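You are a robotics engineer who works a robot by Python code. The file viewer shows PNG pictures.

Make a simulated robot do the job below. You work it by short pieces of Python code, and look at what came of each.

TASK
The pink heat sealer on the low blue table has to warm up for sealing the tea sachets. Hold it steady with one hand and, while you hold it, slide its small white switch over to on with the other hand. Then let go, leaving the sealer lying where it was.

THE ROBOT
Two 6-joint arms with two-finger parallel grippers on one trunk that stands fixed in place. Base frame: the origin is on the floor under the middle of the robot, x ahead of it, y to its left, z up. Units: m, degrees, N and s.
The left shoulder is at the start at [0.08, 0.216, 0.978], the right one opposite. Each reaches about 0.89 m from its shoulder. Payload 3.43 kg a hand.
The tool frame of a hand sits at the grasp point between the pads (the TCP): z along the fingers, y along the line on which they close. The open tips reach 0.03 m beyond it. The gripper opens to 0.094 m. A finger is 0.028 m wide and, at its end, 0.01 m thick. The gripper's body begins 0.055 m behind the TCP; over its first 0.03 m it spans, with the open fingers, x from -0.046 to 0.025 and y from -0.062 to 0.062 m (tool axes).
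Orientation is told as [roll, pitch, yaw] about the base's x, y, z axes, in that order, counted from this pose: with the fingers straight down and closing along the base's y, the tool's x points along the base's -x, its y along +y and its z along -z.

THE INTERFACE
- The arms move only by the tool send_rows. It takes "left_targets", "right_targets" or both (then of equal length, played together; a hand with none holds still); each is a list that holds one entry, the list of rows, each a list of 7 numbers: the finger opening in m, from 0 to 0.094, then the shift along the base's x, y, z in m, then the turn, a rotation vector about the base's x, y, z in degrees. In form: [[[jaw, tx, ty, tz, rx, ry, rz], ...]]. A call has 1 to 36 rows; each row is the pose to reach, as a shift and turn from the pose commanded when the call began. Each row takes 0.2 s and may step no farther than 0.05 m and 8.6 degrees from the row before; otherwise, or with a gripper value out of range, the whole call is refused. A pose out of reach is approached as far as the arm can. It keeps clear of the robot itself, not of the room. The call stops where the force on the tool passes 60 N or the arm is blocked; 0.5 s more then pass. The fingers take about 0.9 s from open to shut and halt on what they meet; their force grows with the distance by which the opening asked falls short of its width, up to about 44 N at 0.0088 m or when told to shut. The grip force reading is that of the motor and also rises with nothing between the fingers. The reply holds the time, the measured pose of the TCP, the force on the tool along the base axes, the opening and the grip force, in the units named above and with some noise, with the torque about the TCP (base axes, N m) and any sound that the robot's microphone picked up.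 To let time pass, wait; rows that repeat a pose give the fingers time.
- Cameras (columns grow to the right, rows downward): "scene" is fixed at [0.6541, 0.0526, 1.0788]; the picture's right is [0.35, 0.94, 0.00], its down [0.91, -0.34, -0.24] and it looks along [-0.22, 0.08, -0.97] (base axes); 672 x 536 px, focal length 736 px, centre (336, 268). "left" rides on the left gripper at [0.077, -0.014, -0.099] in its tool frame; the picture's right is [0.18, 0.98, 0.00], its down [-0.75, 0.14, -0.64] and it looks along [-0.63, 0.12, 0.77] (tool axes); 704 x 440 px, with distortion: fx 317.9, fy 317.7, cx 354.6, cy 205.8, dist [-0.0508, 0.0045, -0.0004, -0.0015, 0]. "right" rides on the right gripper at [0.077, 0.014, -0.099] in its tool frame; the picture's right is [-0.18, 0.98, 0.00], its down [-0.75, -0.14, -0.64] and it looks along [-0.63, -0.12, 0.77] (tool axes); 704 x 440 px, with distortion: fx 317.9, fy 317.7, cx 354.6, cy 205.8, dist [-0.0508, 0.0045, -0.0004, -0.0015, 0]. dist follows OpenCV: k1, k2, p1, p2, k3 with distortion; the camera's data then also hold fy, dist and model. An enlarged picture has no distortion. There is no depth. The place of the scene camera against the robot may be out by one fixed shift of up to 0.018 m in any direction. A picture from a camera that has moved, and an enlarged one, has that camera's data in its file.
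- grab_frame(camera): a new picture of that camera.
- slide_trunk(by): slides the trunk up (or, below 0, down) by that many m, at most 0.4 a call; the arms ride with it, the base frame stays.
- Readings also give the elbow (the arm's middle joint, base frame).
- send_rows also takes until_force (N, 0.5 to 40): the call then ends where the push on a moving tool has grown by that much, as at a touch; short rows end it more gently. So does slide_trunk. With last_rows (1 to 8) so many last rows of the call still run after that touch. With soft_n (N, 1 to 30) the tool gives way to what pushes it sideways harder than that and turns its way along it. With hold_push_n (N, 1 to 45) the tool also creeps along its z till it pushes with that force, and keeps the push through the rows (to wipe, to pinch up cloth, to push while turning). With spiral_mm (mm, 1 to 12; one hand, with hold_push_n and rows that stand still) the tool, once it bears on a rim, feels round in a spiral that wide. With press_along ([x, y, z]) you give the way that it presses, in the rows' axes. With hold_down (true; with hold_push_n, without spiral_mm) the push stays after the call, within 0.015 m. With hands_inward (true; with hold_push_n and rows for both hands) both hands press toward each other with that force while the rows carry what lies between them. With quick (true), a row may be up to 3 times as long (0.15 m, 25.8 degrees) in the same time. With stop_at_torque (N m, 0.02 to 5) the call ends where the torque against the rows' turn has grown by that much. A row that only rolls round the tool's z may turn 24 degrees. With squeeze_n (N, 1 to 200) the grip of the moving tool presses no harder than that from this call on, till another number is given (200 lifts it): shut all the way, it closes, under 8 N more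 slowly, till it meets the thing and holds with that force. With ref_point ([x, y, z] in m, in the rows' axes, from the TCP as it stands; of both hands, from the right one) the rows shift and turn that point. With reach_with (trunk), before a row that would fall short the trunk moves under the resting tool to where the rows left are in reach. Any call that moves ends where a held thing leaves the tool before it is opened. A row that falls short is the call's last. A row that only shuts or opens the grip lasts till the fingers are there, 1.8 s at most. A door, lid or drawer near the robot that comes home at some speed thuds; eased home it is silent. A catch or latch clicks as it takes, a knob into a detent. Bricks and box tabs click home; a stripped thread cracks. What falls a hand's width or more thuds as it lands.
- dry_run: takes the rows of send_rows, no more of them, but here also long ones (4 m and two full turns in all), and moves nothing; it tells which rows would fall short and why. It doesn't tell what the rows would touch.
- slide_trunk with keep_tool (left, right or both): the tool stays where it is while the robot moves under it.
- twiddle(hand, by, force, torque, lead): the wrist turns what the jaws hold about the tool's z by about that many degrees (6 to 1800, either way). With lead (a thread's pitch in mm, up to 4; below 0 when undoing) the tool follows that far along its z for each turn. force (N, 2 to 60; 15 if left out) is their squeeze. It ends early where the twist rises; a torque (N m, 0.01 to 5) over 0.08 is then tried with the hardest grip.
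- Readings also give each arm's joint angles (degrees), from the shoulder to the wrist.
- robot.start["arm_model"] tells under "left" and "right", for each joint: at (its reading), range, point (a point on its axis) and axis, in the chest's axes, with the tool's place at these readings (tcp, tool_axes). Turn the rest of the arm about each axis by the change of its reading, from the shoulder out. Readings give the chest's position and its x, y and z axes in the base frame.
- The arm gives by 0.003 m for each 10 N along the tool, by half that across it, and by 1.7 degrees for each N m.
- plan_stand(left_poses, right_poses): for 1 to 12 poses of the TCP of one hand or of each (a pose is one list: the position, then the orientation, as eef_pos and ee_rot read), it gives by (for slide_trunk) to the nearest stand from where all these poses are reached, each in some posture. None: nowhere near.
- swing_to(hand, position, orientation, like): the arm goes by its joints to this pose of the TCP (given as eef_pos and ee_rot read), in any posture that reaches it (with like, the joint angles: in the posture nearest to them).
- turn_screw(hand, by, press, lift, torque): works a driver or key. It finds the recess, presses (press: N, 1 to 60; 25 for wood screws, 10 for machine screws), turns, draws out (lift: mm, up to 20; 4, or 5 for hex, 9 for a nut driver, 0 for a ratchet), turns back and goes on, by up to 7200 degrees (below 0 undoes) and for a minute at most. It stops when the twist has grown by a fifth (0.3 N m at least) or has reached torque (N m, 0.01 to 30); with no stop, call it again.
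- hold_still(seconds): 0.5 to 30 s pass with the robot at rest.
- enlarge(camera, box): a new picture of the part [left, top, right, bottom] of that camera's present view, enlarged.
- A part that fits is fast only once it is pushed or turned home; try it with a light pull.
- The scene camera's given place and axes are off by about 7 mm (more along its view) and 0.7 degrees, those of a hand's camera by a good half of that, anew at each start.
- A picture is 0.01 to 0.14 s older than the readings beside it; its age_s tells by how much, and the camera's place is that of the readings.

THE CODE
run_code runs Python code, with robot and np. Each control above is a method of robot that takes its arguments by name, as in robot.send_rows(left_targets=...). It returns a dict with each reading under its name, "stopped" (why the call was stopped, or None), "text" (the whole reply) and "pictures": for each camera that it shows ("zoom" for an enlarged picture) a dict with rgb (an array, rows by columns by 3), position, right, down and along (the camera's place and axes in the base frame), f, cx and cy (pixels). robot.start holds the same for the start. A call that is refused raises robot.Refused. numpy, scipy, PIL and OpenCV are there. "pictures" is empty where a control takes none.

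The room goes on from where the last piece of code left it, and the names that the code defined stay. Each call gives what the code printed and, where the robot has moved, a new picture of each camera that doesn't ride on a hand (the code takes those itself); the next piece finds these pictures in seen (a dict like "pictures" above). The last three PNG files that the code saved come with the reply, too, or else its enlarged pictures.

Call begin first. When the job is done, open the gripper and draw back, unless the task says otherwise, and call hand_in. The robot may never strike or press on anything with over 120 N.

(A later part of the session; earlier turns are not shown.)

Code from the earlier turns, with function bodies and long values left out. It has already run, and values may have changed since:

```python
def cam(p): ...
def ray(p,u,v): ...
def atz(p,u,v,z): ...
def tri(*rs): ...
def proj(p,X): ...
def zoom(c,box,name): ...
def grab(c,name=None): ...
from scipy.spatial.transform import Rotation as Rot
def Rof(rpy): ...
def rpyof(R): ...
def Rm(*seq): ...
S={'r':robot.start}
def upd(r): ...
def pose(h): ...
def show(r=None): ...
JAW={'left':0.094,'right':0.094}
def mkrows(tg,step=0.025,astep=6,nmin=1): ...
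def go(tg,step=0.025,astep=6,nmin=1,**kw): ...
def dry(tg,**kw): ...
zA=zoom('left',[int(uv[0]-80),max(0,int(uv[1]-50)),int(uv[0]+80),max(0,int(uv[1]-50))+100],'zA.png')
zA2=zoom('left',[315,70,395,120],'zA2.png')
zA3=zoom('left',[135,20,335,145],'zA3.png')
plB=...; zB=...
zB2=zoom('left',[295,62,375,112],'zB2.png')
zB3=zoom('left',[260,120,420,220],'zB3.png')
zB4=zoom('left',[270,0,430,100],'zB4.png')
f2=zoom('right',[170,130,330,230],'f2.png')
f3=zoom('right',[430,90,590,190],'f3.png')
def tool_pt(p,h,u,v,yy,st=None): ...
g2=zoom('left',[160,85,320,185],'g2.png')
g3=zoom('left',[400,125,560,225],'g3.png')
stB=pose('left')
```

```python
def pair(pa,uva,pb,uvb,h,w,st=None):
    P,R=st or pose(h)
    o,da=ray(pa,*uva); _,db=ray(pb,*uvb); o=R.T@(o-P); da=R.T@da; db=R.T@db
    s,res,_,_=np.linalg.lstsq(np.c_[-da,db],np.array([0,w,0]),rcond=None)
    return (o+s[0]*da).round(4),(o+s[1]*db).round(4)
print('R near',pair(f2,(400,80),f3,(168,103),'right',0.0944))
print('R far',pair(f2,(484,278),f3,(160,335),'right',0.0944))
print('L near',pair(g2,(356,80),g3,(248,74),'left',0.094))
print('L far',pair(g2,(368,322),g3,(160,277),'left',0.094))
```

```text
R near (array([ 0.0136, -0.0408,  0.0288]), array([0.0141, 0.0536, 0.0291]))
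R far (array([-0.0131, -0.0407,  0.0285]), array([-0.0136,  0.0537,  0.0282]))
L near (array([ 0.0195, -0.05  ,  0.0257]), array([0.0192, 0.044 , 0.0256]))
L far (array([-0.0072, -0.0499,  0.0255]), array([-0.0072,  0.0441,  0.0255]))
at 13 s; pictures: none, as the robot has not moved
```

```python
from scipy.optimize import least_squares
NOM={'left':np.array([0.077,-0.014,-0.099]),'right':np.array([0.077,0.014,-0.099])}
def toolaxes(p,h):
    # tool rotation from the camera's axes
    return np.c_[p['right'],p['down'],p['along']]@CT[h].T
CT={}
CT['left']=stB[1].T@np.c_[plB['right'],plB['down'],plB['along']]
CT['right']=pose('right')[1].T@np.c_[f2['right'],f2['down'],f2['along']]
print(CT)
CAL={'left':np.zeros(6),'right':np.zeros(6)}
def fix(p,h,c=None):
    c=CAL[h] if c is None else c
    R=toolaxes(p,h); q=dict(p)
    q['position']=np.array(p['position'])+R@c[:3]
    D=R@Rot.from_rotvec(c[3:]).as_matrix()@R.T
    for k in ['right','down','along']: q[k]=D@np.array(p[k])
    return q
obs={'led':[(zA2,84,190),(zB2,309,400)],'sw':[(zA2,333,243),(zB2,319,207)],'crumb':[(zA3,407,68),(zB,216,334)],'hinge':[(zA,661,256),(zB4,344,94)]}
cornersL=[(g2,356,80,[0.0135,-0.047]),(g3,248,74,[0.0135,0.047]),(g2,368,322,[-0.0135,-0.047]),(g3,160,277,[-0.0135,0.047])]
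def res(x):
    c=x[:6]; out=[]
    for n,ob in obs.items():
        rs=[ray(fix(p,'left',c),u,v) for p,u,v in ob]; X,_=tri(*rs)
        for o,d in rs: out+=list(np.cross(X-o,d)/0.0005)
    for p,u,v,xy in cornersL:
        o,d=ray(fix(p,'left',c),u,v); X=stB[0]+stB[1]@np.array([*xy,x[6]])
        out+=list(np.cross(X-o,d)/0.0003)
    out+=list(c[:3]/0.004)+list(c[3:]/0.007)+[(x[6]-0.029)/0.001]
    return np.array(out)
sol=least_squares(res,np.r_[np.zeros(6),0.029]); print(sol.x.round(4),sol.cost)
CAL['left']=sol.x[:6]
PT={}
for n,ob in obs.items():
    PT[n],e=tri(*[ray(fix(p,'left'),u,v) for p,u,v in ob]); print(n,PT[n].round(4),np.round(e,4))
```

```text
{'left': array([[ 0.18313105, -0.75361769, -0.63137214],
       [ 0.98313544,  0.1395402 ,  0.11842058],
       [-0.00112944, -0.64233082,  0.76641064]]), 'right': array([[-1.82775642e-01, -7.54860548e-01, -6.29863411e-01],
       [ 9.83140019e-01, -1.40138039e-01, -1.17269231e-01],
       [ 1.65783115e-04, -6.40698855e-01,  7.67714388e-01]])}
[-0.0061  0.0018  0.0037 -0.0081  0.001  -0.0033  0.0293] 7.876588158706894
led [0.6405 0.1    0.3015] [0.0004 0.0004]
sw [0.6393 0.1157 0.3039] [0.0006 0.0006]
crumb [0.6281 0.0558 0.2813] [0.0003 0.0003]
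hinge [0.6429 0.1485 0.3021] [0.0005 0.0005]
at 13 s; pictures: none, as the robot has not moved
```

```python
q=fix(zB3,'left')
for n,uv,zz in [('A out base',(234,140),0.292),('A out tip',(236,320),0.292),('B out base',(486,150),0.292),('B out tip',(476,310),0.292),('A plate tip',(307,370),0.304),('B plate tip',(407,366),0.304),('A plate base',(327,153),0.304),('B plate base',(404,152),0.304),('edge',(58,200),0.275)]:
    print(n,atz(q,*uv,zz).round(4))
print('plate tip A',tri(ray(fix(zA3,'left'),62,210),ray(q,307,370)))
print('plate tip B',tri(ray(fix(zA3,'left'),112,312),ray(q,407,366)))
print('plate base B',tri(ray(fix(zA3,'left'),443,321),ray(q,404,152)))
print('plate base B low',tri(ray(fix(zA3,'left'),463,261),ray(q,394,55)))
q=fix(zB2,'left')
for uv in [(288,157),(355,157),(286,252),(350,255)]: print(atz(q,*uv,0.304).round(4))
q=fix(zA2,'left')
for uv in [(281,215),(390,222),(279,260),(385,272)]: print(atz(q,*uv,0.304).round(4))
```

```text
A out base [0.6344 0.0546 0.292 ]
A out tip [0.6382 0.0075 0.292 ]
B out base [0.6749 0.0556 0.292 ]
B out tip [0.6826 0.0129 0.292 ]
A plate tip [0.6505 0.0091 0.304 ]
B plate tip [0.6686 0.0111 0.304 ]
A plate base [0.6469 0.0655 0.304 ]
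B plate base [0.6583 0.0666 0.304 ]
edge [0.6059 0.0191 0.275 ]
plate tip A (array([0.65115081, 0.005613  , 0.30172295]), [0.00016644372613523184, 0.00016644372613510078])
plate tip B (array([0.66942713, 0.00807927, 0.3020438 ]), [0.0001922458886978598, 0.00019224588869783734])
plate base B (array([0.6591201 , 0.0643212 , 0.30223115]), [0.0003893085540130871, 0.000389308554012992])
plate base B low (array([0.6600344 , 0.06386773, 0.28167344]), [0.0011917236408189999, 0.001191723640819036])
[0.6366 0.1194 0.304 ]
[0.6405 0.1198 0.304 ]
[0.6372 0.113  0.304 ]
[0.641  0.1132 0.304 ]
[0.6385 0.1119 0.304 ]
[0.6376 0.1186 0.304 ]
[0.6416 0.1123 0.304 ]
[0.6411 0.119  0.304 ]
at 13 s; pictures: none, as the robot has not moved
```

```python
q=fix(plB,'left')
for uv in [(485,5),(460,100),(437,170),(412,250)]: print('cord',atz(q,*uv,0.282).round(3))
Rr=Rm(('z',90),('x',25),('z',6.9))
print(Rr.round(3),rpyof(Rr))
tipc=np.array([0.6575,0.026,0.289])
Pg=tipc-0.029*Rr[:,2]; print(Pg)
Rl=Rm(('y',-10),('z',4))
tg={'left':([0.63,0.16,0.385],Rl,None)}
dry(tg)
tg2={'right':(Pg+[0,-0.01,0.07],Rr,0.066)}
dry(tg2)
dry({'right':(Pg,Rr,0.066)})
```

```text
cord [0.713 0.157 0.282]
cord [0.727 0.1   0.282]
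cord [0.739 0.031 0.282]
cord [ 0.768 -0.119  0.282]
[[ 0.109 -0.993 -0.051]
 [-0.9   -0.12   0.42 ]
 [-0.423  0.    -0.906]] [  0.  -25.   96.9]
[0.65897239 0.01383284 0.31528293]
every row is in reach
every row is in reach
every row is in reach
at 13 s; pictures: scene
```

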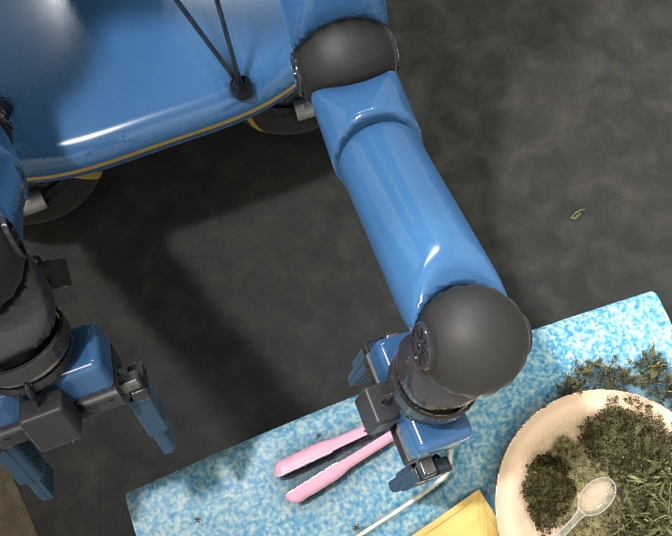

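```python
r=go(tg); show()
r=go(tg2); show()
CAL['right']=np.array([-0.0002,-0.0064,0.0005,0,0,0])
pr=grab('right'); pl=grab('left')
prC=pr; plC=pl
zrC=zoom('right',[260,20,460,145],'zrC.png')
```

```text
t 16.9 stopped None chest [-0.0003, 0.0, 0.7109]
  left [0.6304, 0.1598, 0.3847] [0.1, -9.8, 3.9] F [-1.0, -0.2, -0.8] T [-0.02, 0.04, -0.01] w 0.094 g 0.1 q [-6.4, 34.9, 0.0, 89.9, -2.0, -115.2, 9.3]
  right [0.5721, -0.1183, 0.4384] [0.0, -35.0, 0.1] F [0.4, -0.3, -0.1] T [-0.01, 0.01, -0.01] w 0.0944 g 0.1 q [-14.5, 19.9, 0.0, 121.0, -8.6, -106.7, 9.4]
t 20.8 stopped None chest [-0.0003, 0.0, 0.7109]
  left [0.6304, 0.1598, 0.3846] [0.2, -9.8, 3.8] F [-0.3, -0.1, -1.2] T [0.0, 0.01, -0.02] w 0.094 g 0.0 q [-6.4, 34.9, 0.0, 90.0, -2.0, -115.2, 9.2]
  right [0.6583, 0.0051, 0.3824] [-0.2, -25.0, 96.9] F [-0.6, -0.5, -0.4] T [-0.01, 0.0, -0.03] w 0.066 g 0.2 q [-12.9, 47.5, 0.0, 62.7, 25.9, -105.6, -76.0]
at 21 s; pictures: scene, right.png, left.png, zrC.png
```

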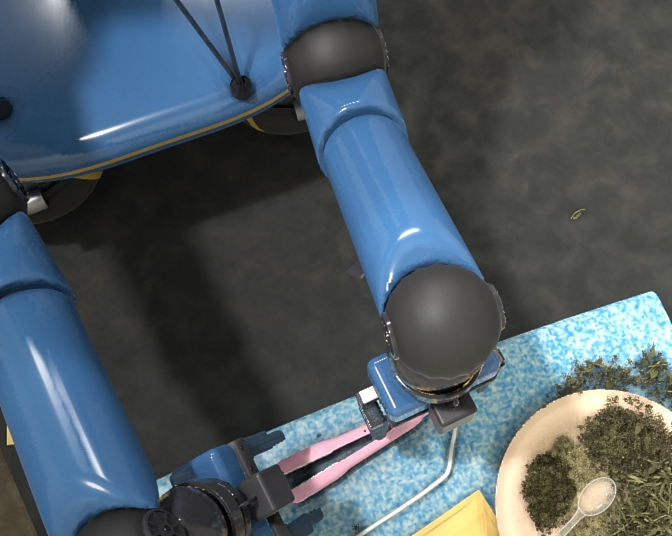

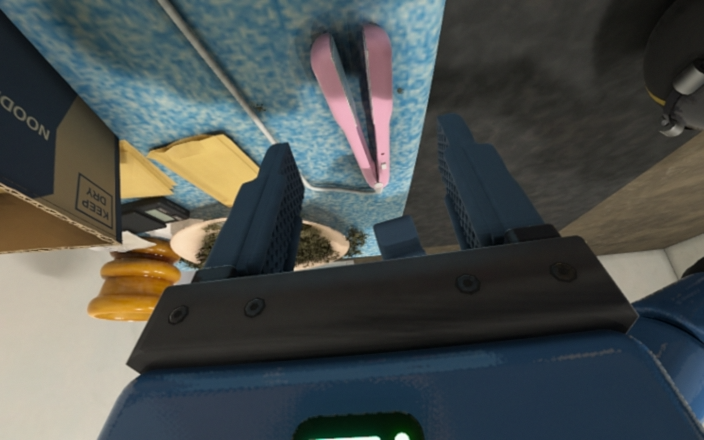

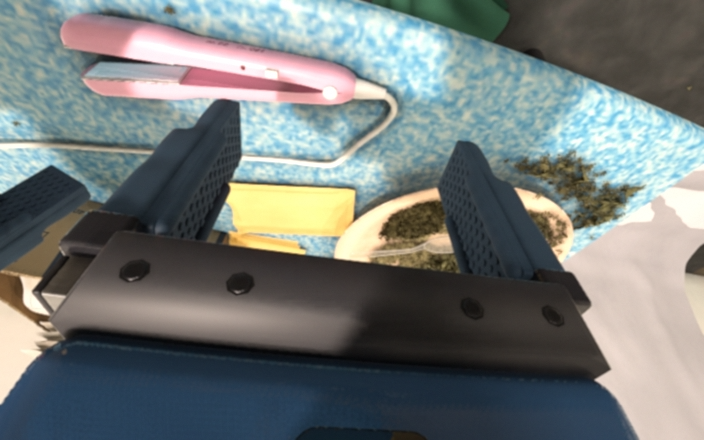

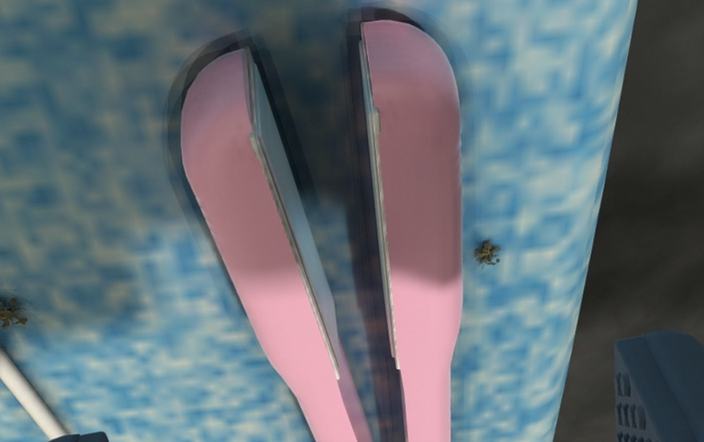

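```python
q=fix(zrC,'right')
for n,uv,zz in [('plate tip A',(376,113),0.302),('plate tip B',(252,136),0.302),('plate base A',(397,369),0.302),('plate base B',(337,378),0.302),('crumb',(487,253),0.281),('A out',(462,200),0.292),('B out',(198,200),0.292)]:
    print(n,atz(q,*uv,zz).round(4))
print(tri(ray(q,487,253),ray(fix(zA3,'left'),407,68),ray(fix(zB,'left'),216,334)))
print(tri(ray(q,337,378),ray(fix(zA3,'left'),443,321),ray(fix(zB3,'left'),404,152)))
for n in PT: print(n,proj(fix(plC,'left'),PT[n]).round(1),proj(fix(prC,'right'),PT[n]).round(1))
```

```text
plate tip A [0.6513 0.0056 0.302 ]
plate tip B [0.6702 0.0076 0.302 ]
plate base A [0.6476 0.0642 0.302 ]
plate base B [0.6596 0.0653 0.302 ]
crumb [0.6275 0.0568 0.281 ]
A out [0.6354 0.0327 0.292 ]
B out [0.6813 0.0275 0.292 ]
(array([0.627883  , 0.05601928, 0.28175967]), [0.00024180034553364775, 0.00034261877587042974, 0.000310137648016623])
(array([0.65926713, 0.06447184, 0.30241362]), [0.0004382541819493239, 0.0003269500216591437, 0.0005505551820933035])
led [243.2  67.8] [382.3 152.7]
sw [271.6  74.7] [383.5 166. ]
crumb [170.   10.1] [398.9  89.9]
hinge [330.1  93.1] [378.1 184. ]
at 21 s; pictures: none, as the robot has not moved
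```

```python
tipc=np.array([0.6585,0.026,0.290]); Pg=tipc-0.029*Rr[:,2]
r=go({'right':(Pg+[0,0,0.025],Rr,0.066)},step=0.012); show()
r=go({'right':(Pg,Rr,0.066)},step=0.004,until_force=3); show()
r=upd(robot.hold_still(seconds=0.6)); show()
pr=grab('right'); pl=grab('left')
zD=zoom('left',[30,0,230,125],'zD.png')
```

```text
t 22.1 stopped None chest [-0.0003, 0.0, 0.7109]
  left [0.6304, 0.1598, 0.3847] [0.2, -9.8, 3.8] F [1.3, 0.2, 0.2] T [0.02, 0.0, -0.01] w 0.094 g 0.1 q [-6.4, 34.9, 0.0, 90.0, -2.0, -115.2, 9.2]
  right [0.6612, 0.0132, 0.3432] [-0.1, -25.0, 96.8] F [-0.5, 0.2, 0.0] T [0.0, -0.03, 0.0] w 0.066 g 0.1 q [-13.6, 47.0, 0.0, 56.6, 25.2, -99.4, -78.2]
t 23.8 stopped None chest [-0.0002, 0.0, 0.7109]
  left [0.6304, 0.1598, 0.3846] [0.2, -9.8, 3.8] F [0.9, 0.4, -0.1] T [0.01, 0.01, 0.02] w 0.094 g 0.2 q [-6.4, 34.9, 0.0, 90.0, -2.0, -115.2, 9.2]
  right [0.6589, 0.0137, 0.3179] [-0.1, -25.0, 96.8] F [0.6, 0.0, -0.5] T [0.0, 0.0, 0.03] w 0.066 g 0.1 q [-13.7, 46.2, 0.0, 53.3, 24.9, -95.7, -79.8]
t 24.4 stopped None chest [-0.0003, 0.0, 0.7109]
  left [0.6304, 0.1598, 0.3847] [0.2, -9.8, 3.8] F [-0.1, -0.2, -0.7] T [-0.01, 0.01, 0.01] w 0.094 g 0.0 q [-6.4, 34.9, 0.0, 90.0, -2.0, -115.2, 9.2]
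  right [0.6588, 0.0137, 0.3179] [-0.1, -25.0, 96.8] F [0.4, 0.3, -0.1] T [-0.01, 0.0, -0.01] w 0.066 g 0.1 q [-13.7, 46.1, 0.0, 53.4, 24.9, -95.6, -79.8]
at 24 s; pictures: scene, right.png, left.png, zD.png
```

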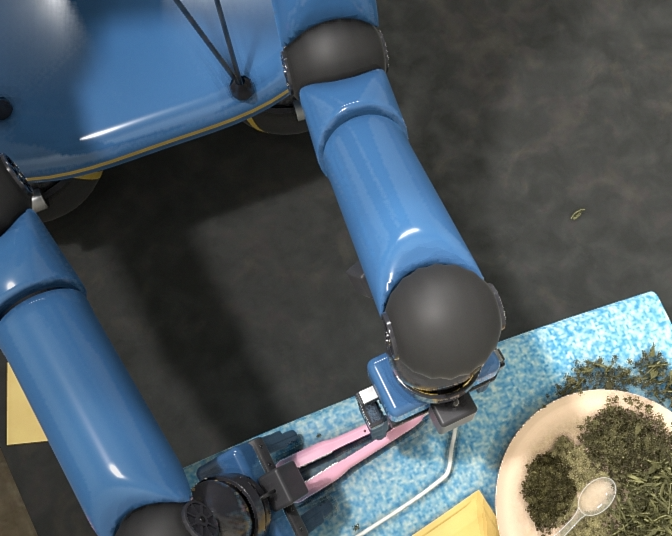

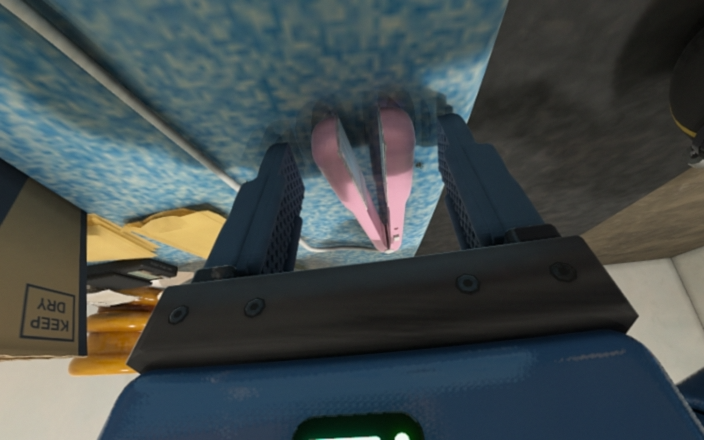

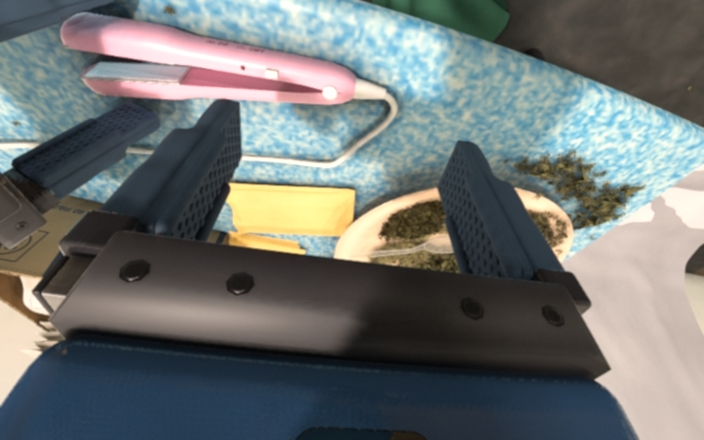

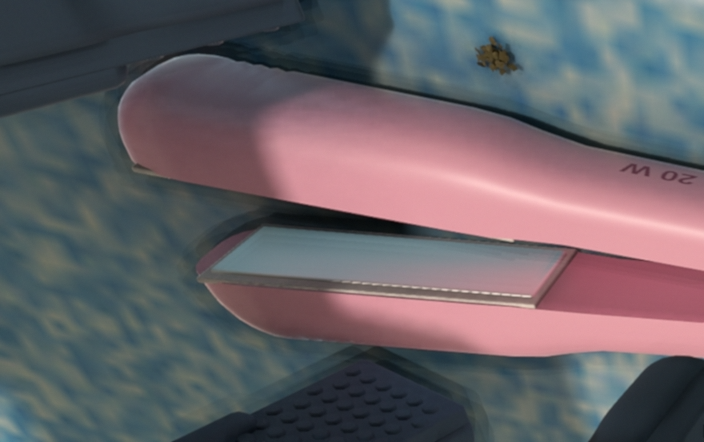

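```python
def rel(h,dp=(0,0,0),j=None,n=1,rv=(0,0,0),hold=0,**kw):
    j=JAW[h] if j is None else j
    dp=np.array(dp,float); rv=np.array(rv,float)
    rows=[[float(j),*(dp*(i+1)/n).tolist(),*(rv*(i+1)/n).tolist()] for i in range(n)]
    rows+=[rows[-1]]*hold
    r=upd(robot.send_rows(**{h+'_targets':[rows]},**kw)); JAW[h]=j
    return r
def sh(h):
    r=S['r']; print('t',r['t'],r['stopped'],h,r[h+'_eef_pos'],r[h+'_ee_rot'],'F',r[h+'_force'],'T',r[h+'_ft_torque'],'w',r[h+'_gripper_width'],'g',r[h+'_grasp_force'],[l for l in r['text'].split('\n') if 'sound' in l.lower() or 'click' in l.lower() or 'heard' in l.lower()])
rel('right',(0.0005,0,-0.002),n=2,until_force=3); sh('right')
rel('right',j=0.052,hold=2,squeeze_n=10); sh('right')
rel('right',j=0.047,hold=2,squeeze_n=10); sh('right')
rel('right',j=0.042,hold=3,squeeze_n=10); sh('right')
pr=grab('right'); pl=grab('left')
zD=zoom('left',[30,0,230,125],'zD.png')
```

```text
t 25.3 None right [0.6598, 0.0133, 0.3142] [-0.1, -25.0, 96.8] F [-0.1, -0.3, 0.4] T [0.0, -0.01, 0.01] w 0.066 g 0.1 []
t 27.7 None right [0.6602, 0.0135, 0.3151] [0.3, -24.6, 96.6] F [-0.5, 0.1, -0.1] T [-0.01, -0.04, 0.01] w 0.0543 g 0.1 []
t 29.3 None right [0.6599, 0.0134, 0.3147] [0.0, -25.0, 96.7] F [-0.3, -0.5, -0.6] T [0.0, -0.02, -0.02] w 0.0513 g 0.0 []
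t 31.0 None right [0.6602, 0.0133, 0.3154] [0.1, -25.0, 96.7] F [-0.2, 0.3, 0.3] T [-0.03, 0.0, 0.01] w 0.0421 g 1.6 []
at 31 s; pictures: scene, right.png, left.png, zD.png
```

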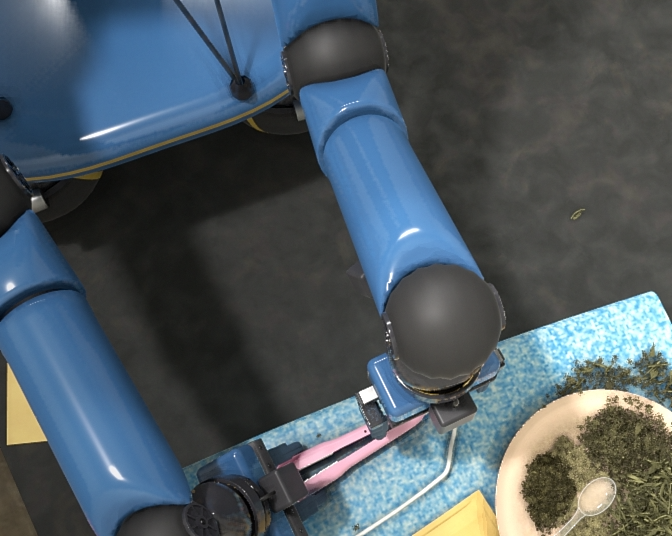

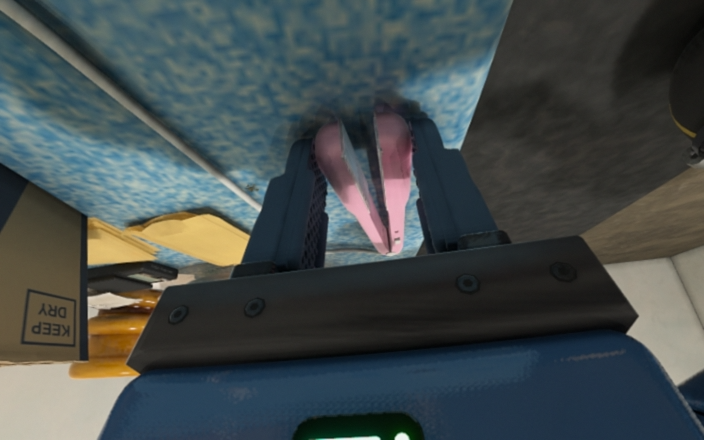

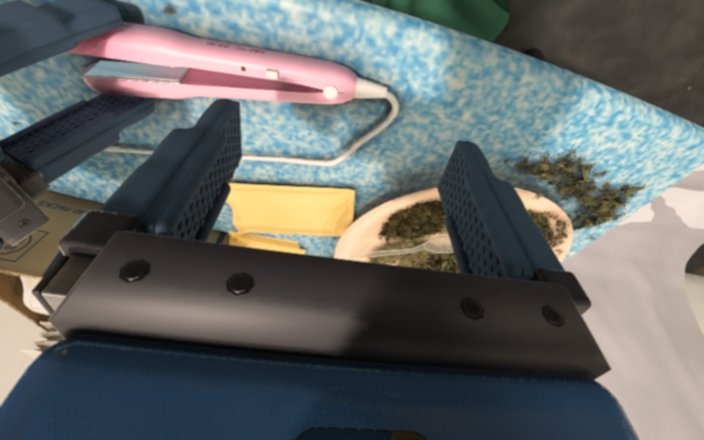

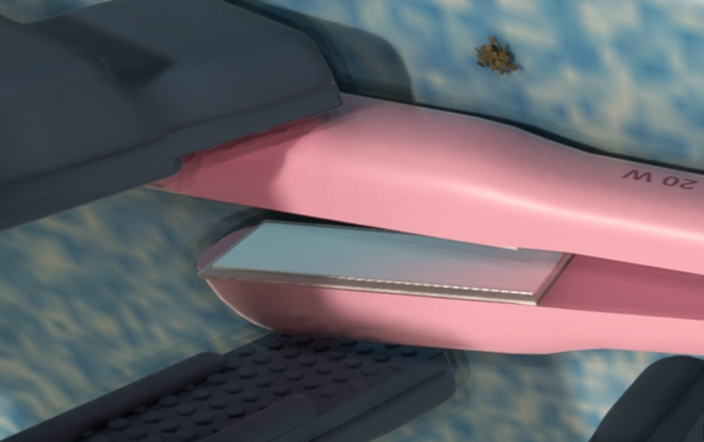

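```python
rel('right',j=0.037,hold=3,squeeze_n=10); sh('right')
rel('right',j=0.032,hold=3,squeeze_n=10); sh('right')
r=upd(robot.hold_still(seconds=0.8)); sh('right')
pr=grab('right'); pl=grab('left')
zE=zoom('right',[270,90,470,265],'zE.png')
```

```text
t 32.4 None right [0.6588, 0.0134, 0.3145] [0.1, -25.0, 96.7] F [-0.9, 0.1, 1.4] T [0.01, 0.02, 0.01] w 0.037 g 1.1 []
t 34.0 None right [0.6589, 0.0133, 0.3144] [0.2, -25.0, 96.8] F [-0.8, 0.5, 0.0] T [0.0, 0.01, 0.04] w 0.0318 g 1.8 ['heard: click']
t 34.8 None right [0.6589, 0.0133, 0.3144] [0.2, -25.0, 96.8] F [-0.7, 0.5, 0.3] T [0.0, 0.02, 0.0] w 0.0318 g 1.8 []
at 35 s; pictures: scene, right.png, left.png, zE.png
```

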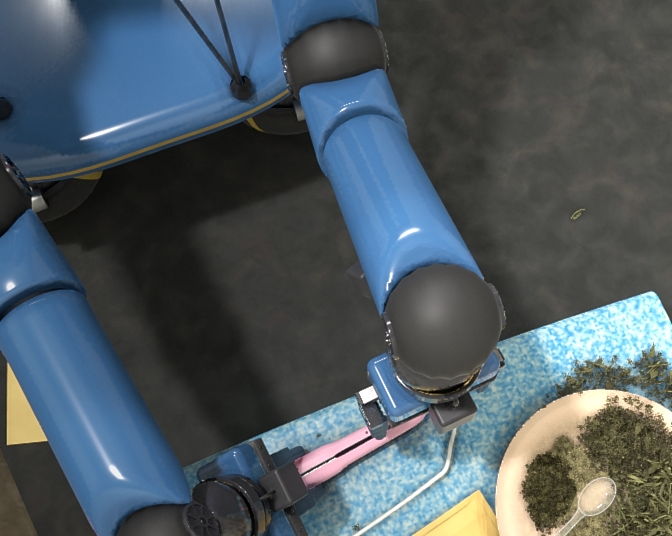

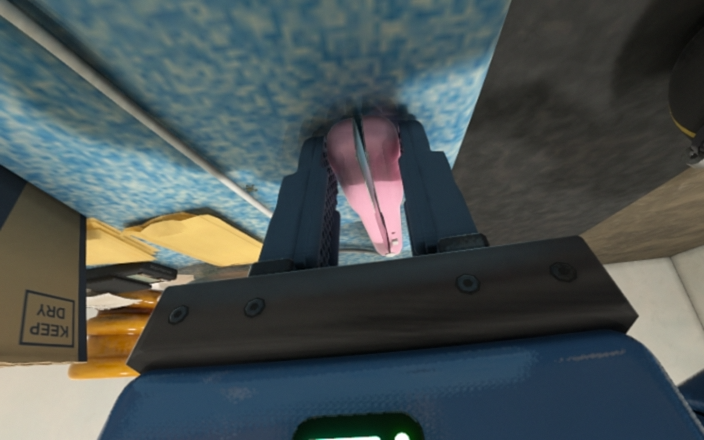

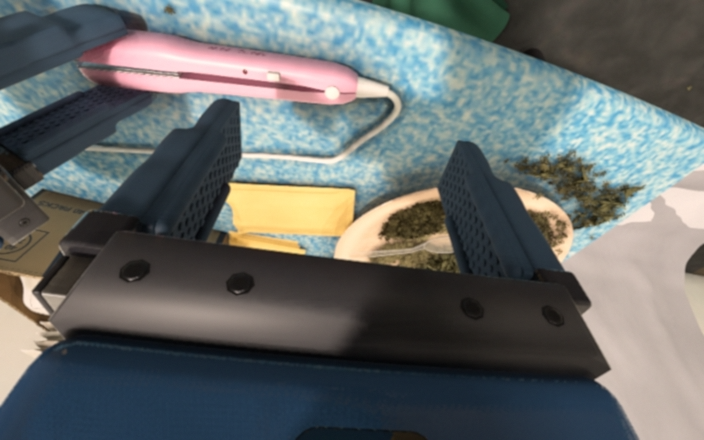

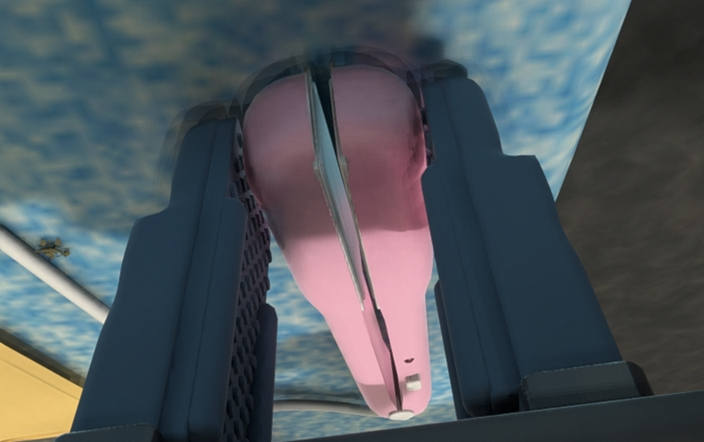

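```python
zF0=zoom('left',[215,40,355,128],'zF0.png')
rel('right',j=0.037,hold=3); sh('right')
rel('right',j=0.042,hold=3); sh('right')
rel('right',j=0.047,hold=3); sh('right')
rel('right',j=0.054,hold=3); sh('right')
pr=grab('right')
zF=zoom('left',[215,40,355,128],'zF.png')
```

```text
t 36.2 None right [0.6589, 0.0132, 0.3144] [0.2, -25.0, 96.8] F [-0.4, -0.6, 0.4] T [0.01, -0.03, -0.01] w 0.0369 g 1.1 []
t 37.6 None right [0.659, 0.0132, 0.3144] [0.2, -25.0, 96.8] F [-1.2, 0.2, 1.6] T [-0.04, 0.0, -0.01] w 0.0423 g 1.5 []
t 39.0 None right [0.6592, 0.0131, 0.3144] [0.2, -25.0, 96.8] F [0.2, 0.5, 0.8] T [0.01, 0.0, 0.0] w 0.0473 g 0.0 []
t 40.2 None right [0.6593, 0.0131, 0.314] [0.2, -25.0, 96.8] F [-0.3, -0.1, 0.7] T [0.0, -0.02, -0.01] w 0.0541 g 0.0 []
at 40 s; pictures: scene, zF0.png, right.png, zF.png
```

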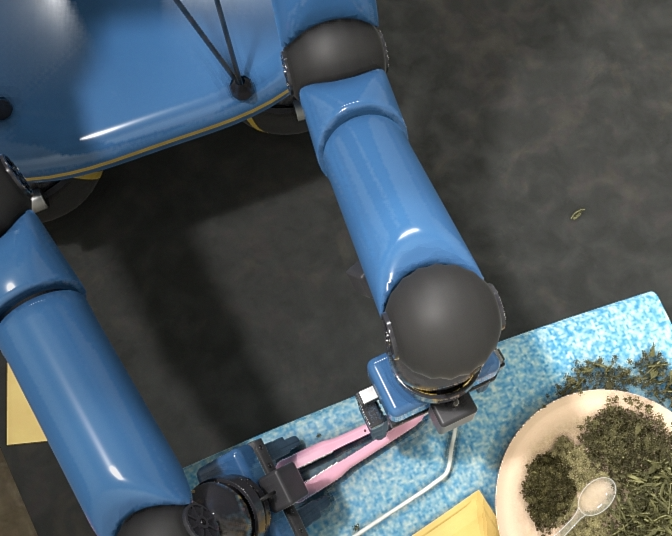

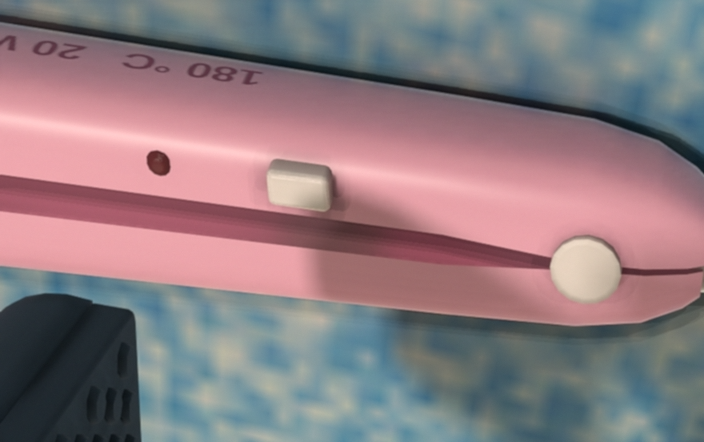

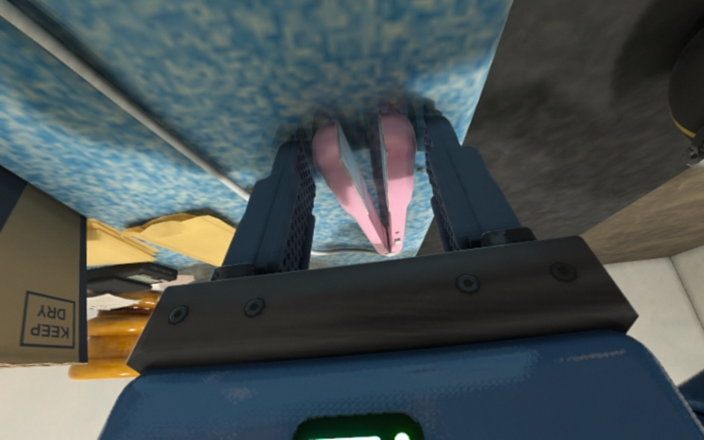

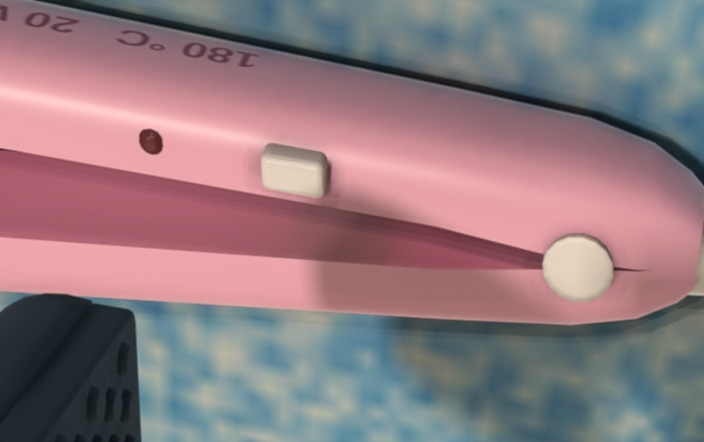

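```python
rel('right',j=0.066,hold=1); sh('right')
rel('right',(0,-0.01,0.07),n=6); sh('right')
ax=np.array([0.12,-0.993,0])
def leftgrip(lean,yc=0.152,zc=0.290):
    R=Rm(('z',-90),('x',-lean),('z',6.9))
    t=np.array([0.6429,0.1485,zc])-ax*(yc-0.1485)
    return t-0.029*R[:,2],R
def rightpush(edge,yaw=-8,lean=4,w=0.094,fw=0):
    R=Rm(('x',lean),('y',-fw),('z',yaw))
    return np.array(edge)-0.029*R[:,2]-w/2*R[:,1],R
for ll in [30,35,40]:
  for lean in [0,5]:
    Pl,Rl=leftgrip(ll); Pr,Rr2=rightpush([0.634,0.123,0.302],lean=lean)
    print(ll,lean,Pl.round(4),Pr.round(4)); dry({'left':(Pl,Rl,0.026),'right':(Pr,Rr2,0.094)})
```

```text
t 41.6 None right [0.6602, 0.0152, 0.3147] [0.2, -25.0, 96.8] F [0.0, 0.7, -0.7] T [-0.01, 0.01, 0.02] w 0.066 g 0.1 []
t 43.3 None right [0.6591, 0.0045, 0.3845] [0.2, -25.0, 96.7] F [0.0, 0.1, 0.2] T [-0.01, -0.02, 0.01] w 0.066 g 0.1 []
30 0 [0.6407 0.1664 0.3151] [0.6275 0.0765 0.331 ]
every row is in reach
30 5 [0.6407 0.1664 0.3151] [0.6271 0.0741 0.3268]
every row is in reach
35 0 [0.6405 0.1685 0.3138] [0.6275 0.0765 0.331 ]
every row is in reach
35 5 [0.6405 0.1685 0.3138] [0.6271 0.0741 0.3268]
every row is in reach
40 0 [0.6402 0.1705 0.3122] [0.6275 0.0765 0.331 ]
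every row is in reach
40 5 [0.6402 0.1705 0.3122] [0.6271 0.0741 0.3268]
every row is in reach
at 43 s; pictures: scene
```

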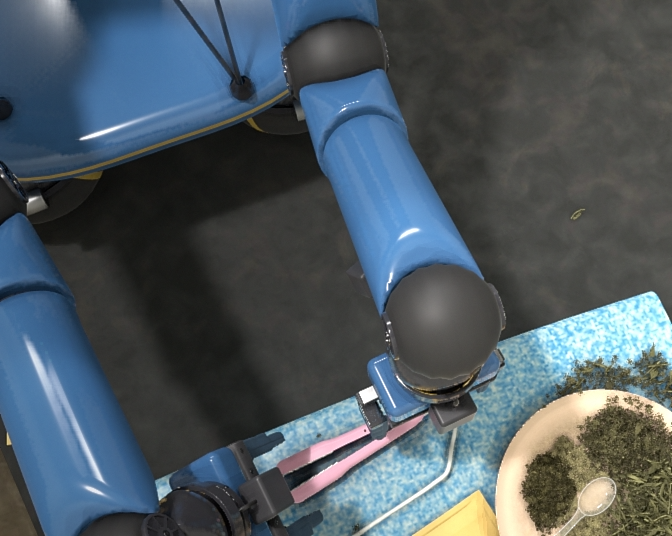

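```python
Pl,Rl=leftgrip(35)
for yy in [0.135,0.15,0.17,0.2]:
    Pr,Rr2=rightpush([0.634,yy,0.302],lean=4); print(yy); dry({'left':(Pl,Rl,0.026),'right':(Pr,Rr2,0.094)})
tg={'left':(Pl+[0,0.01,0.055],Rl,0.048)}
d=dry(tg)
if 'every row' in d['text']:
    r=go(tg); show()
    pl=grab('left'); plG=pl
    uv=proj(fix(pl,'left'),[0.642,0.14,0.30]);print(uv)
    zG=zoom('left',[int(uv[0]-100),max(0,int(uv[1]-62)),int(uv[0]+100),max(0,int(uv[1]-62))+125],'zG.png')
```

```text
0.135
every row is in reach
0.15
every row is in reach
0.17
every row is in reach
0.2
every row is in reach
every row is in reach
t 46.7 stopped None chest [-0.0002, 0.0001, 0.7109]
  left [0.6404, 0.1788, 0.3693] [0.1, -34.9, -83.0] F [0.0, -0.6, 0.4] T [0.01, 0.01, 0.0] w 0.0478 g 0.0 q [8.3, 36.6, 0.0, 77.4, 37.6, -110.1, -76.7]
  right [0.6594, 0.0044, 0.3843] [0.2, -25.0, 96.8] F [-0.8, 0.4, -0.7] T [-0.02, 0.02, 0.0] w 0.066 g 0.0 q [-12.8, 48.2, 0.0, 61.8, 25.9, -105.8, -75.9]
[347.4456385  89.4820371]
at 47 s; pictures: scene, left.png, zG.png
```

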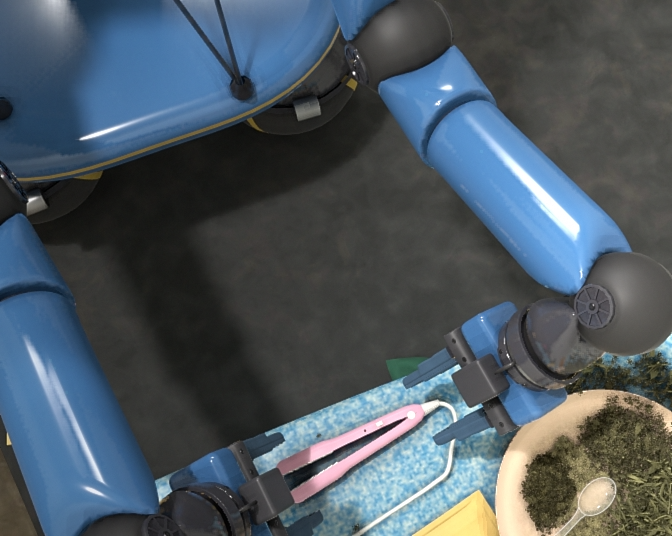

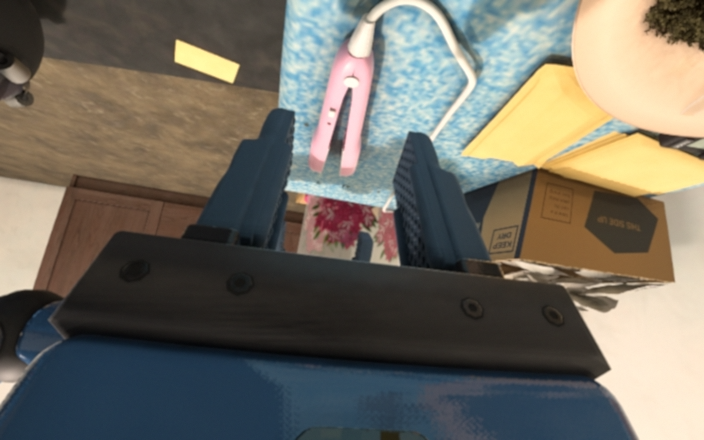

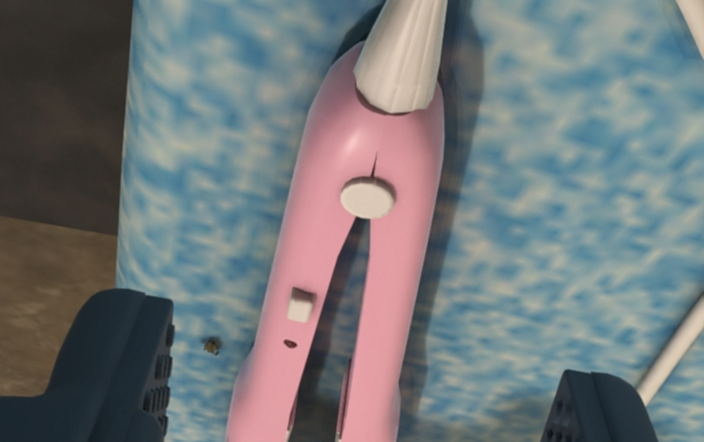

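```python
q=fix(zG,'left')
print('hinge',atz(q,368,199,0.3025).round(4),'sw',atz(q,300,309,0.304).round(4),'led',atz(q,290,344,0.3015).round(4),'crumb',atz(q,212,346,0.2815).round(4))
print('sides',atz(q,300,150,0.2915).round(4),atz(q,442,165,0.2915).round(4),atz(q,284,220,0.2915).round(4),atz(q,430,230,0.2915).round(4),atz(q,311,105,0.2915).round(4),atz(q,444,110,0.2915).round(4))
sc=seen['scene']
for uv in [(496,480),(510,430),(545,400),(590,390),(640,393),(560,390)]: print('plate',atz(sc,*uv,0.30).round(3))
print('cam at grip',Pl+Rl@NOM['left'])
print(tri(ray(q,368,199),*[ray(fix(p,'left'),u,v) for p,u,v in obs['hinge']]))
```

```text
hinge [0.6419 0.1504 0.3025] sw [0.6385 0.1184 0.304 ] led [0.6399 0.1013 0.3015] crumb [0.628  0.0569 0.2815]
sides [0.6316 0.143  0.2915] [0.6534 0.1486 0.2915] [0.6328 0.1245 0.2915] [0.6569 0.1322 0.2915] [0.6311 0.1532 0.2915] [0.6497 0.1599 0.2915]
plate [0.742 0.193 0.3  ]
plate [0.702 0.227 0.3  ]
plate [0.687 0.273 0.3  ]
plate [0.694 0.322 0.3  ]
plate [0.715 0.369 0.3  ]
plate [0.683 0.292 0.3  ]
cam at grip [0.61218362 0.28579751 0.35068608]
(array([0.64274675, 0.14855863, 0.30163037]), [0.0006717522138094145, 0.0008317246954455092, 0.00016871153740721792])
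at 47 s; pictures: none, as the robot has not moved
```

```python
Pl,Rl=leftgrip(35,yc=0.152,zc=0.291)
r=go({'left':(Pl+[0,0,0.022],Rl,0.048)},step=0.012); sh('left')
r=go({'left':(Pl,Rl,0.048)},step=0.004,until_force=3); sh('left')
r=upd(robot.hold_still(seconds=0.6)); sh('left'); print(Pl)
pl=grab('left')
zH=zoom('left',[250,80,470,218],'zH.png')
zHs=zoom('scene',[360,360,480,456],'zHs.png')
```

```text
t 47.8 None left [0.6403, 0.1689, 0.3364] [0.1, -34.9, -82.9] F [0.5, 0.1, -0.2] T [0.02, 0.02, -0.02] w 0.0478 g 0.0 []
t 49.3 None left [0.6405, 0.1667, 0.3133] [0.0, -34.9, -83.4] F [-0.3, -0.5, -0.9] T [0.02, 0.01, -0.01] w 0.0478 g 0.0 []
t 49.9 None left [0.6405, 0.1666, 0.3136] [0.0, -34.9, -83.4] F [0.1, -0.6, 0.3] T [-0.03, 0.02, 0.0] w 0.0478 g 0.1 []
[0.64048168 0.16848874 0.31475541]
at 50 s; pictures: scene, left.png, zH.png, zHs.png
```

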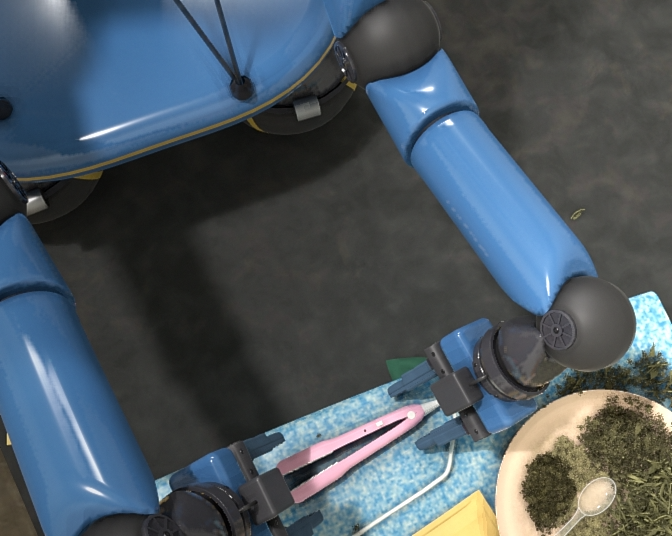

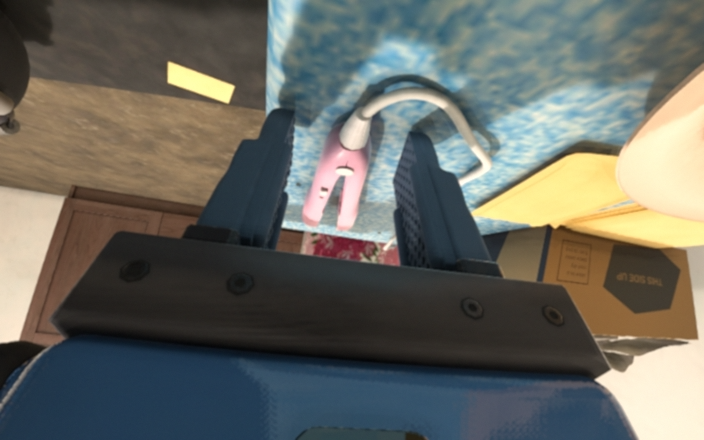

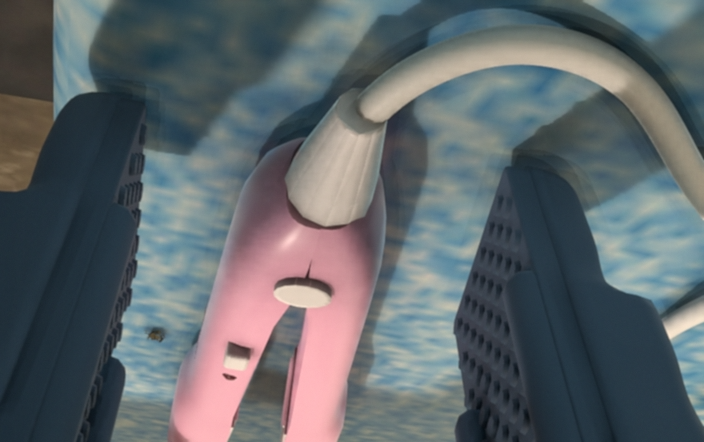

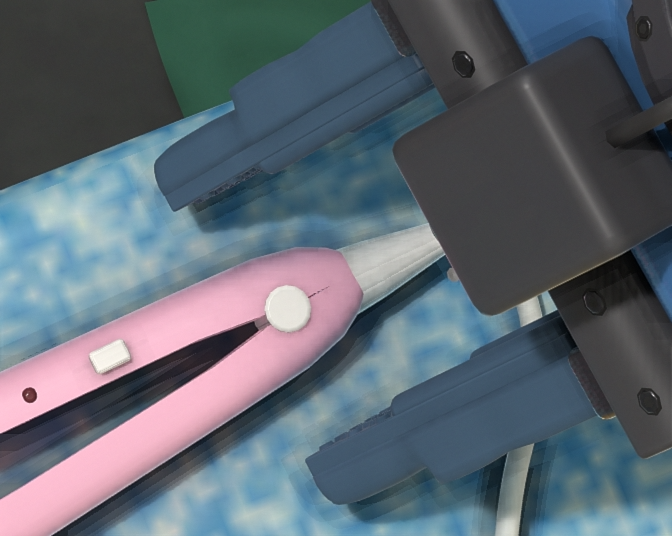

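```python
rel('left',(-0.0002,0.002,0.0),n=1,hold=1); sh('left')
rel('left',j=0.030,hold=2,squeeze_n=12); sh('left')
rel('left',j=0.0,hold=4,squeeze_n=12); sh('left')
r=upd(robot.hold_still(seconds=0.8)); sh('left')
pl=grab('left')
zH=zoom('left',[250,80,470,218],'zH.png')
zHs=zoom('scene',[270,365,470,525],'zHs.png')
```

```text
t 50.4 None left [0.64, 0.1709, 0.3144] [0.0, -34.9, -83.4] F [-0.5, -0.8, -1.1] T [-0.02, 0.01, 0.02] w 0.0478 g 0.0 []
t 52.4 None left [0.6398, 0.1712, 0.3142] [-0.1, -35.0, -83.3] F [1.0, -0.2, -0.7] T [0.0, -0.01, -0.03] w 0.0301 g 0.1 []
t 54.2 None left [0.64, 0.1712, 0.3145] [-0.3, -35.0, -83.3] F [-0.9, -1.7, 1.1] T [-0.06, -0.01, -0.05] w 0.023 g 8.8 []
t 55.0 None left [0.64, 0.1712, 0.3144] [-0.3, -35.0, -83.3] F [0.2, -0.3, 1.3] T [-0.03, 0.01, -0.02] w 0.023 g 9.2 []
at 55 s; pictures: scene, left.png, zH.png, zHs.png
```

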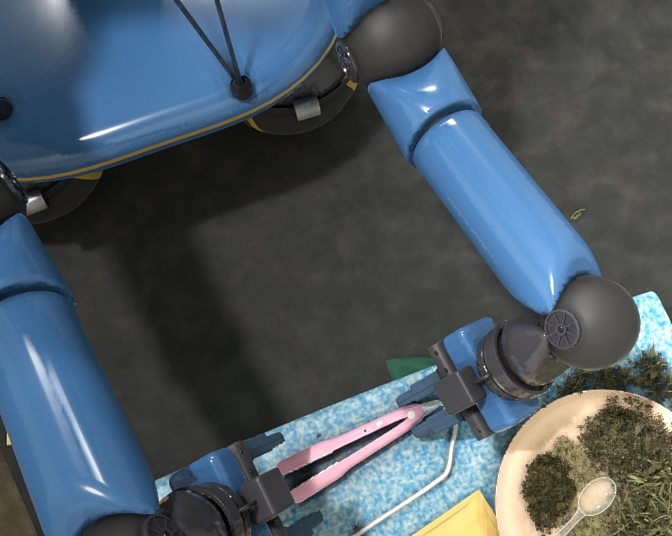

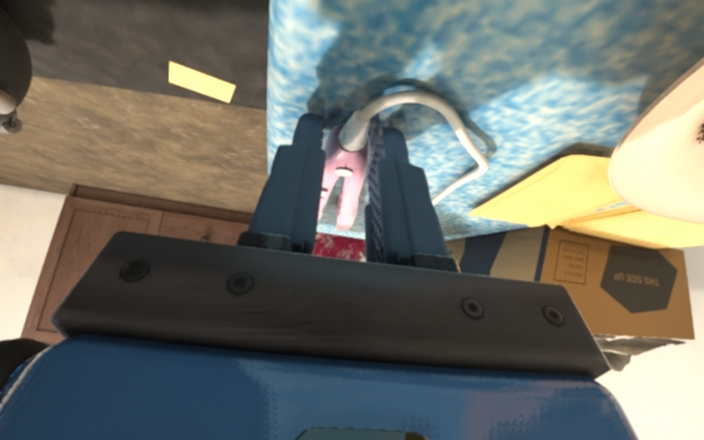

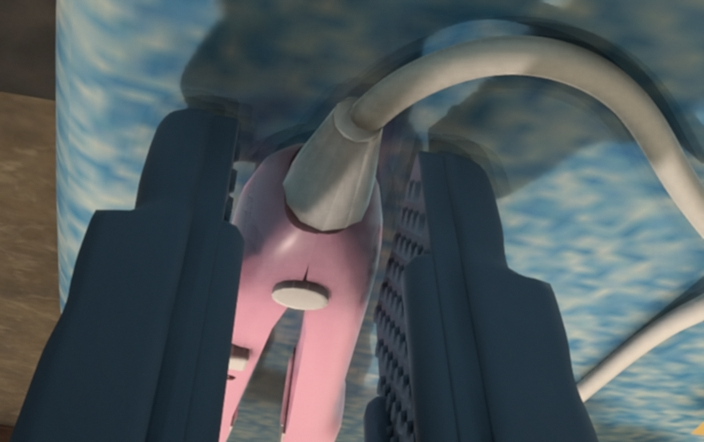

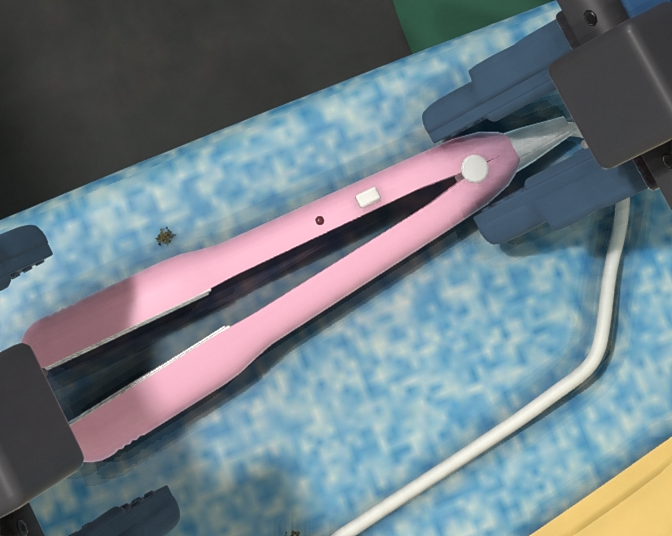

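```python
Pr,Rp=rightpush([0.634,0.123,0.302],lean=4)
print(Pr,rpyof(Rp))
tg={'right':(Pr+[0.005,-0.035,0.035],Rp,0.094)}
d=dry(tg)
if 'every row' in d['text']:
    r=go(tg,step=0.015,astep=5); show()
    pr=grab('right')
```

```text
[0.62719326 0.07456753 0.3276508 ] [ 4.00000000e+00  1.27222187e-14 -8.00000000e+00]
every row is in reach
t 59.8 stopped None chest [-0.0004, 0.0, 0.7109]
  left [0.64, 0.1712, 0.3145] [-0.3, -35.0, -83.3] F [0.3, -0.4, 1.0] T [0.0, 0.01, -0.04] w 0.023 g 9.5 q [7.5, 34.5, 0.0, 71.1, 36.2, -103.3, -81.5]
  right [0.6328, 0.0371, 0.3632] [4.1, 0.1, -8.2] F [-0.4, -0.3, 0.3] T [-0.02, 0.02, -0.01] w 0.0941 g 0.0 q [-23.5, 47.0, 0.0, 63.7, 3.6, -108.5, 32.9]
at 60 s; pictures: scene, right.png
```

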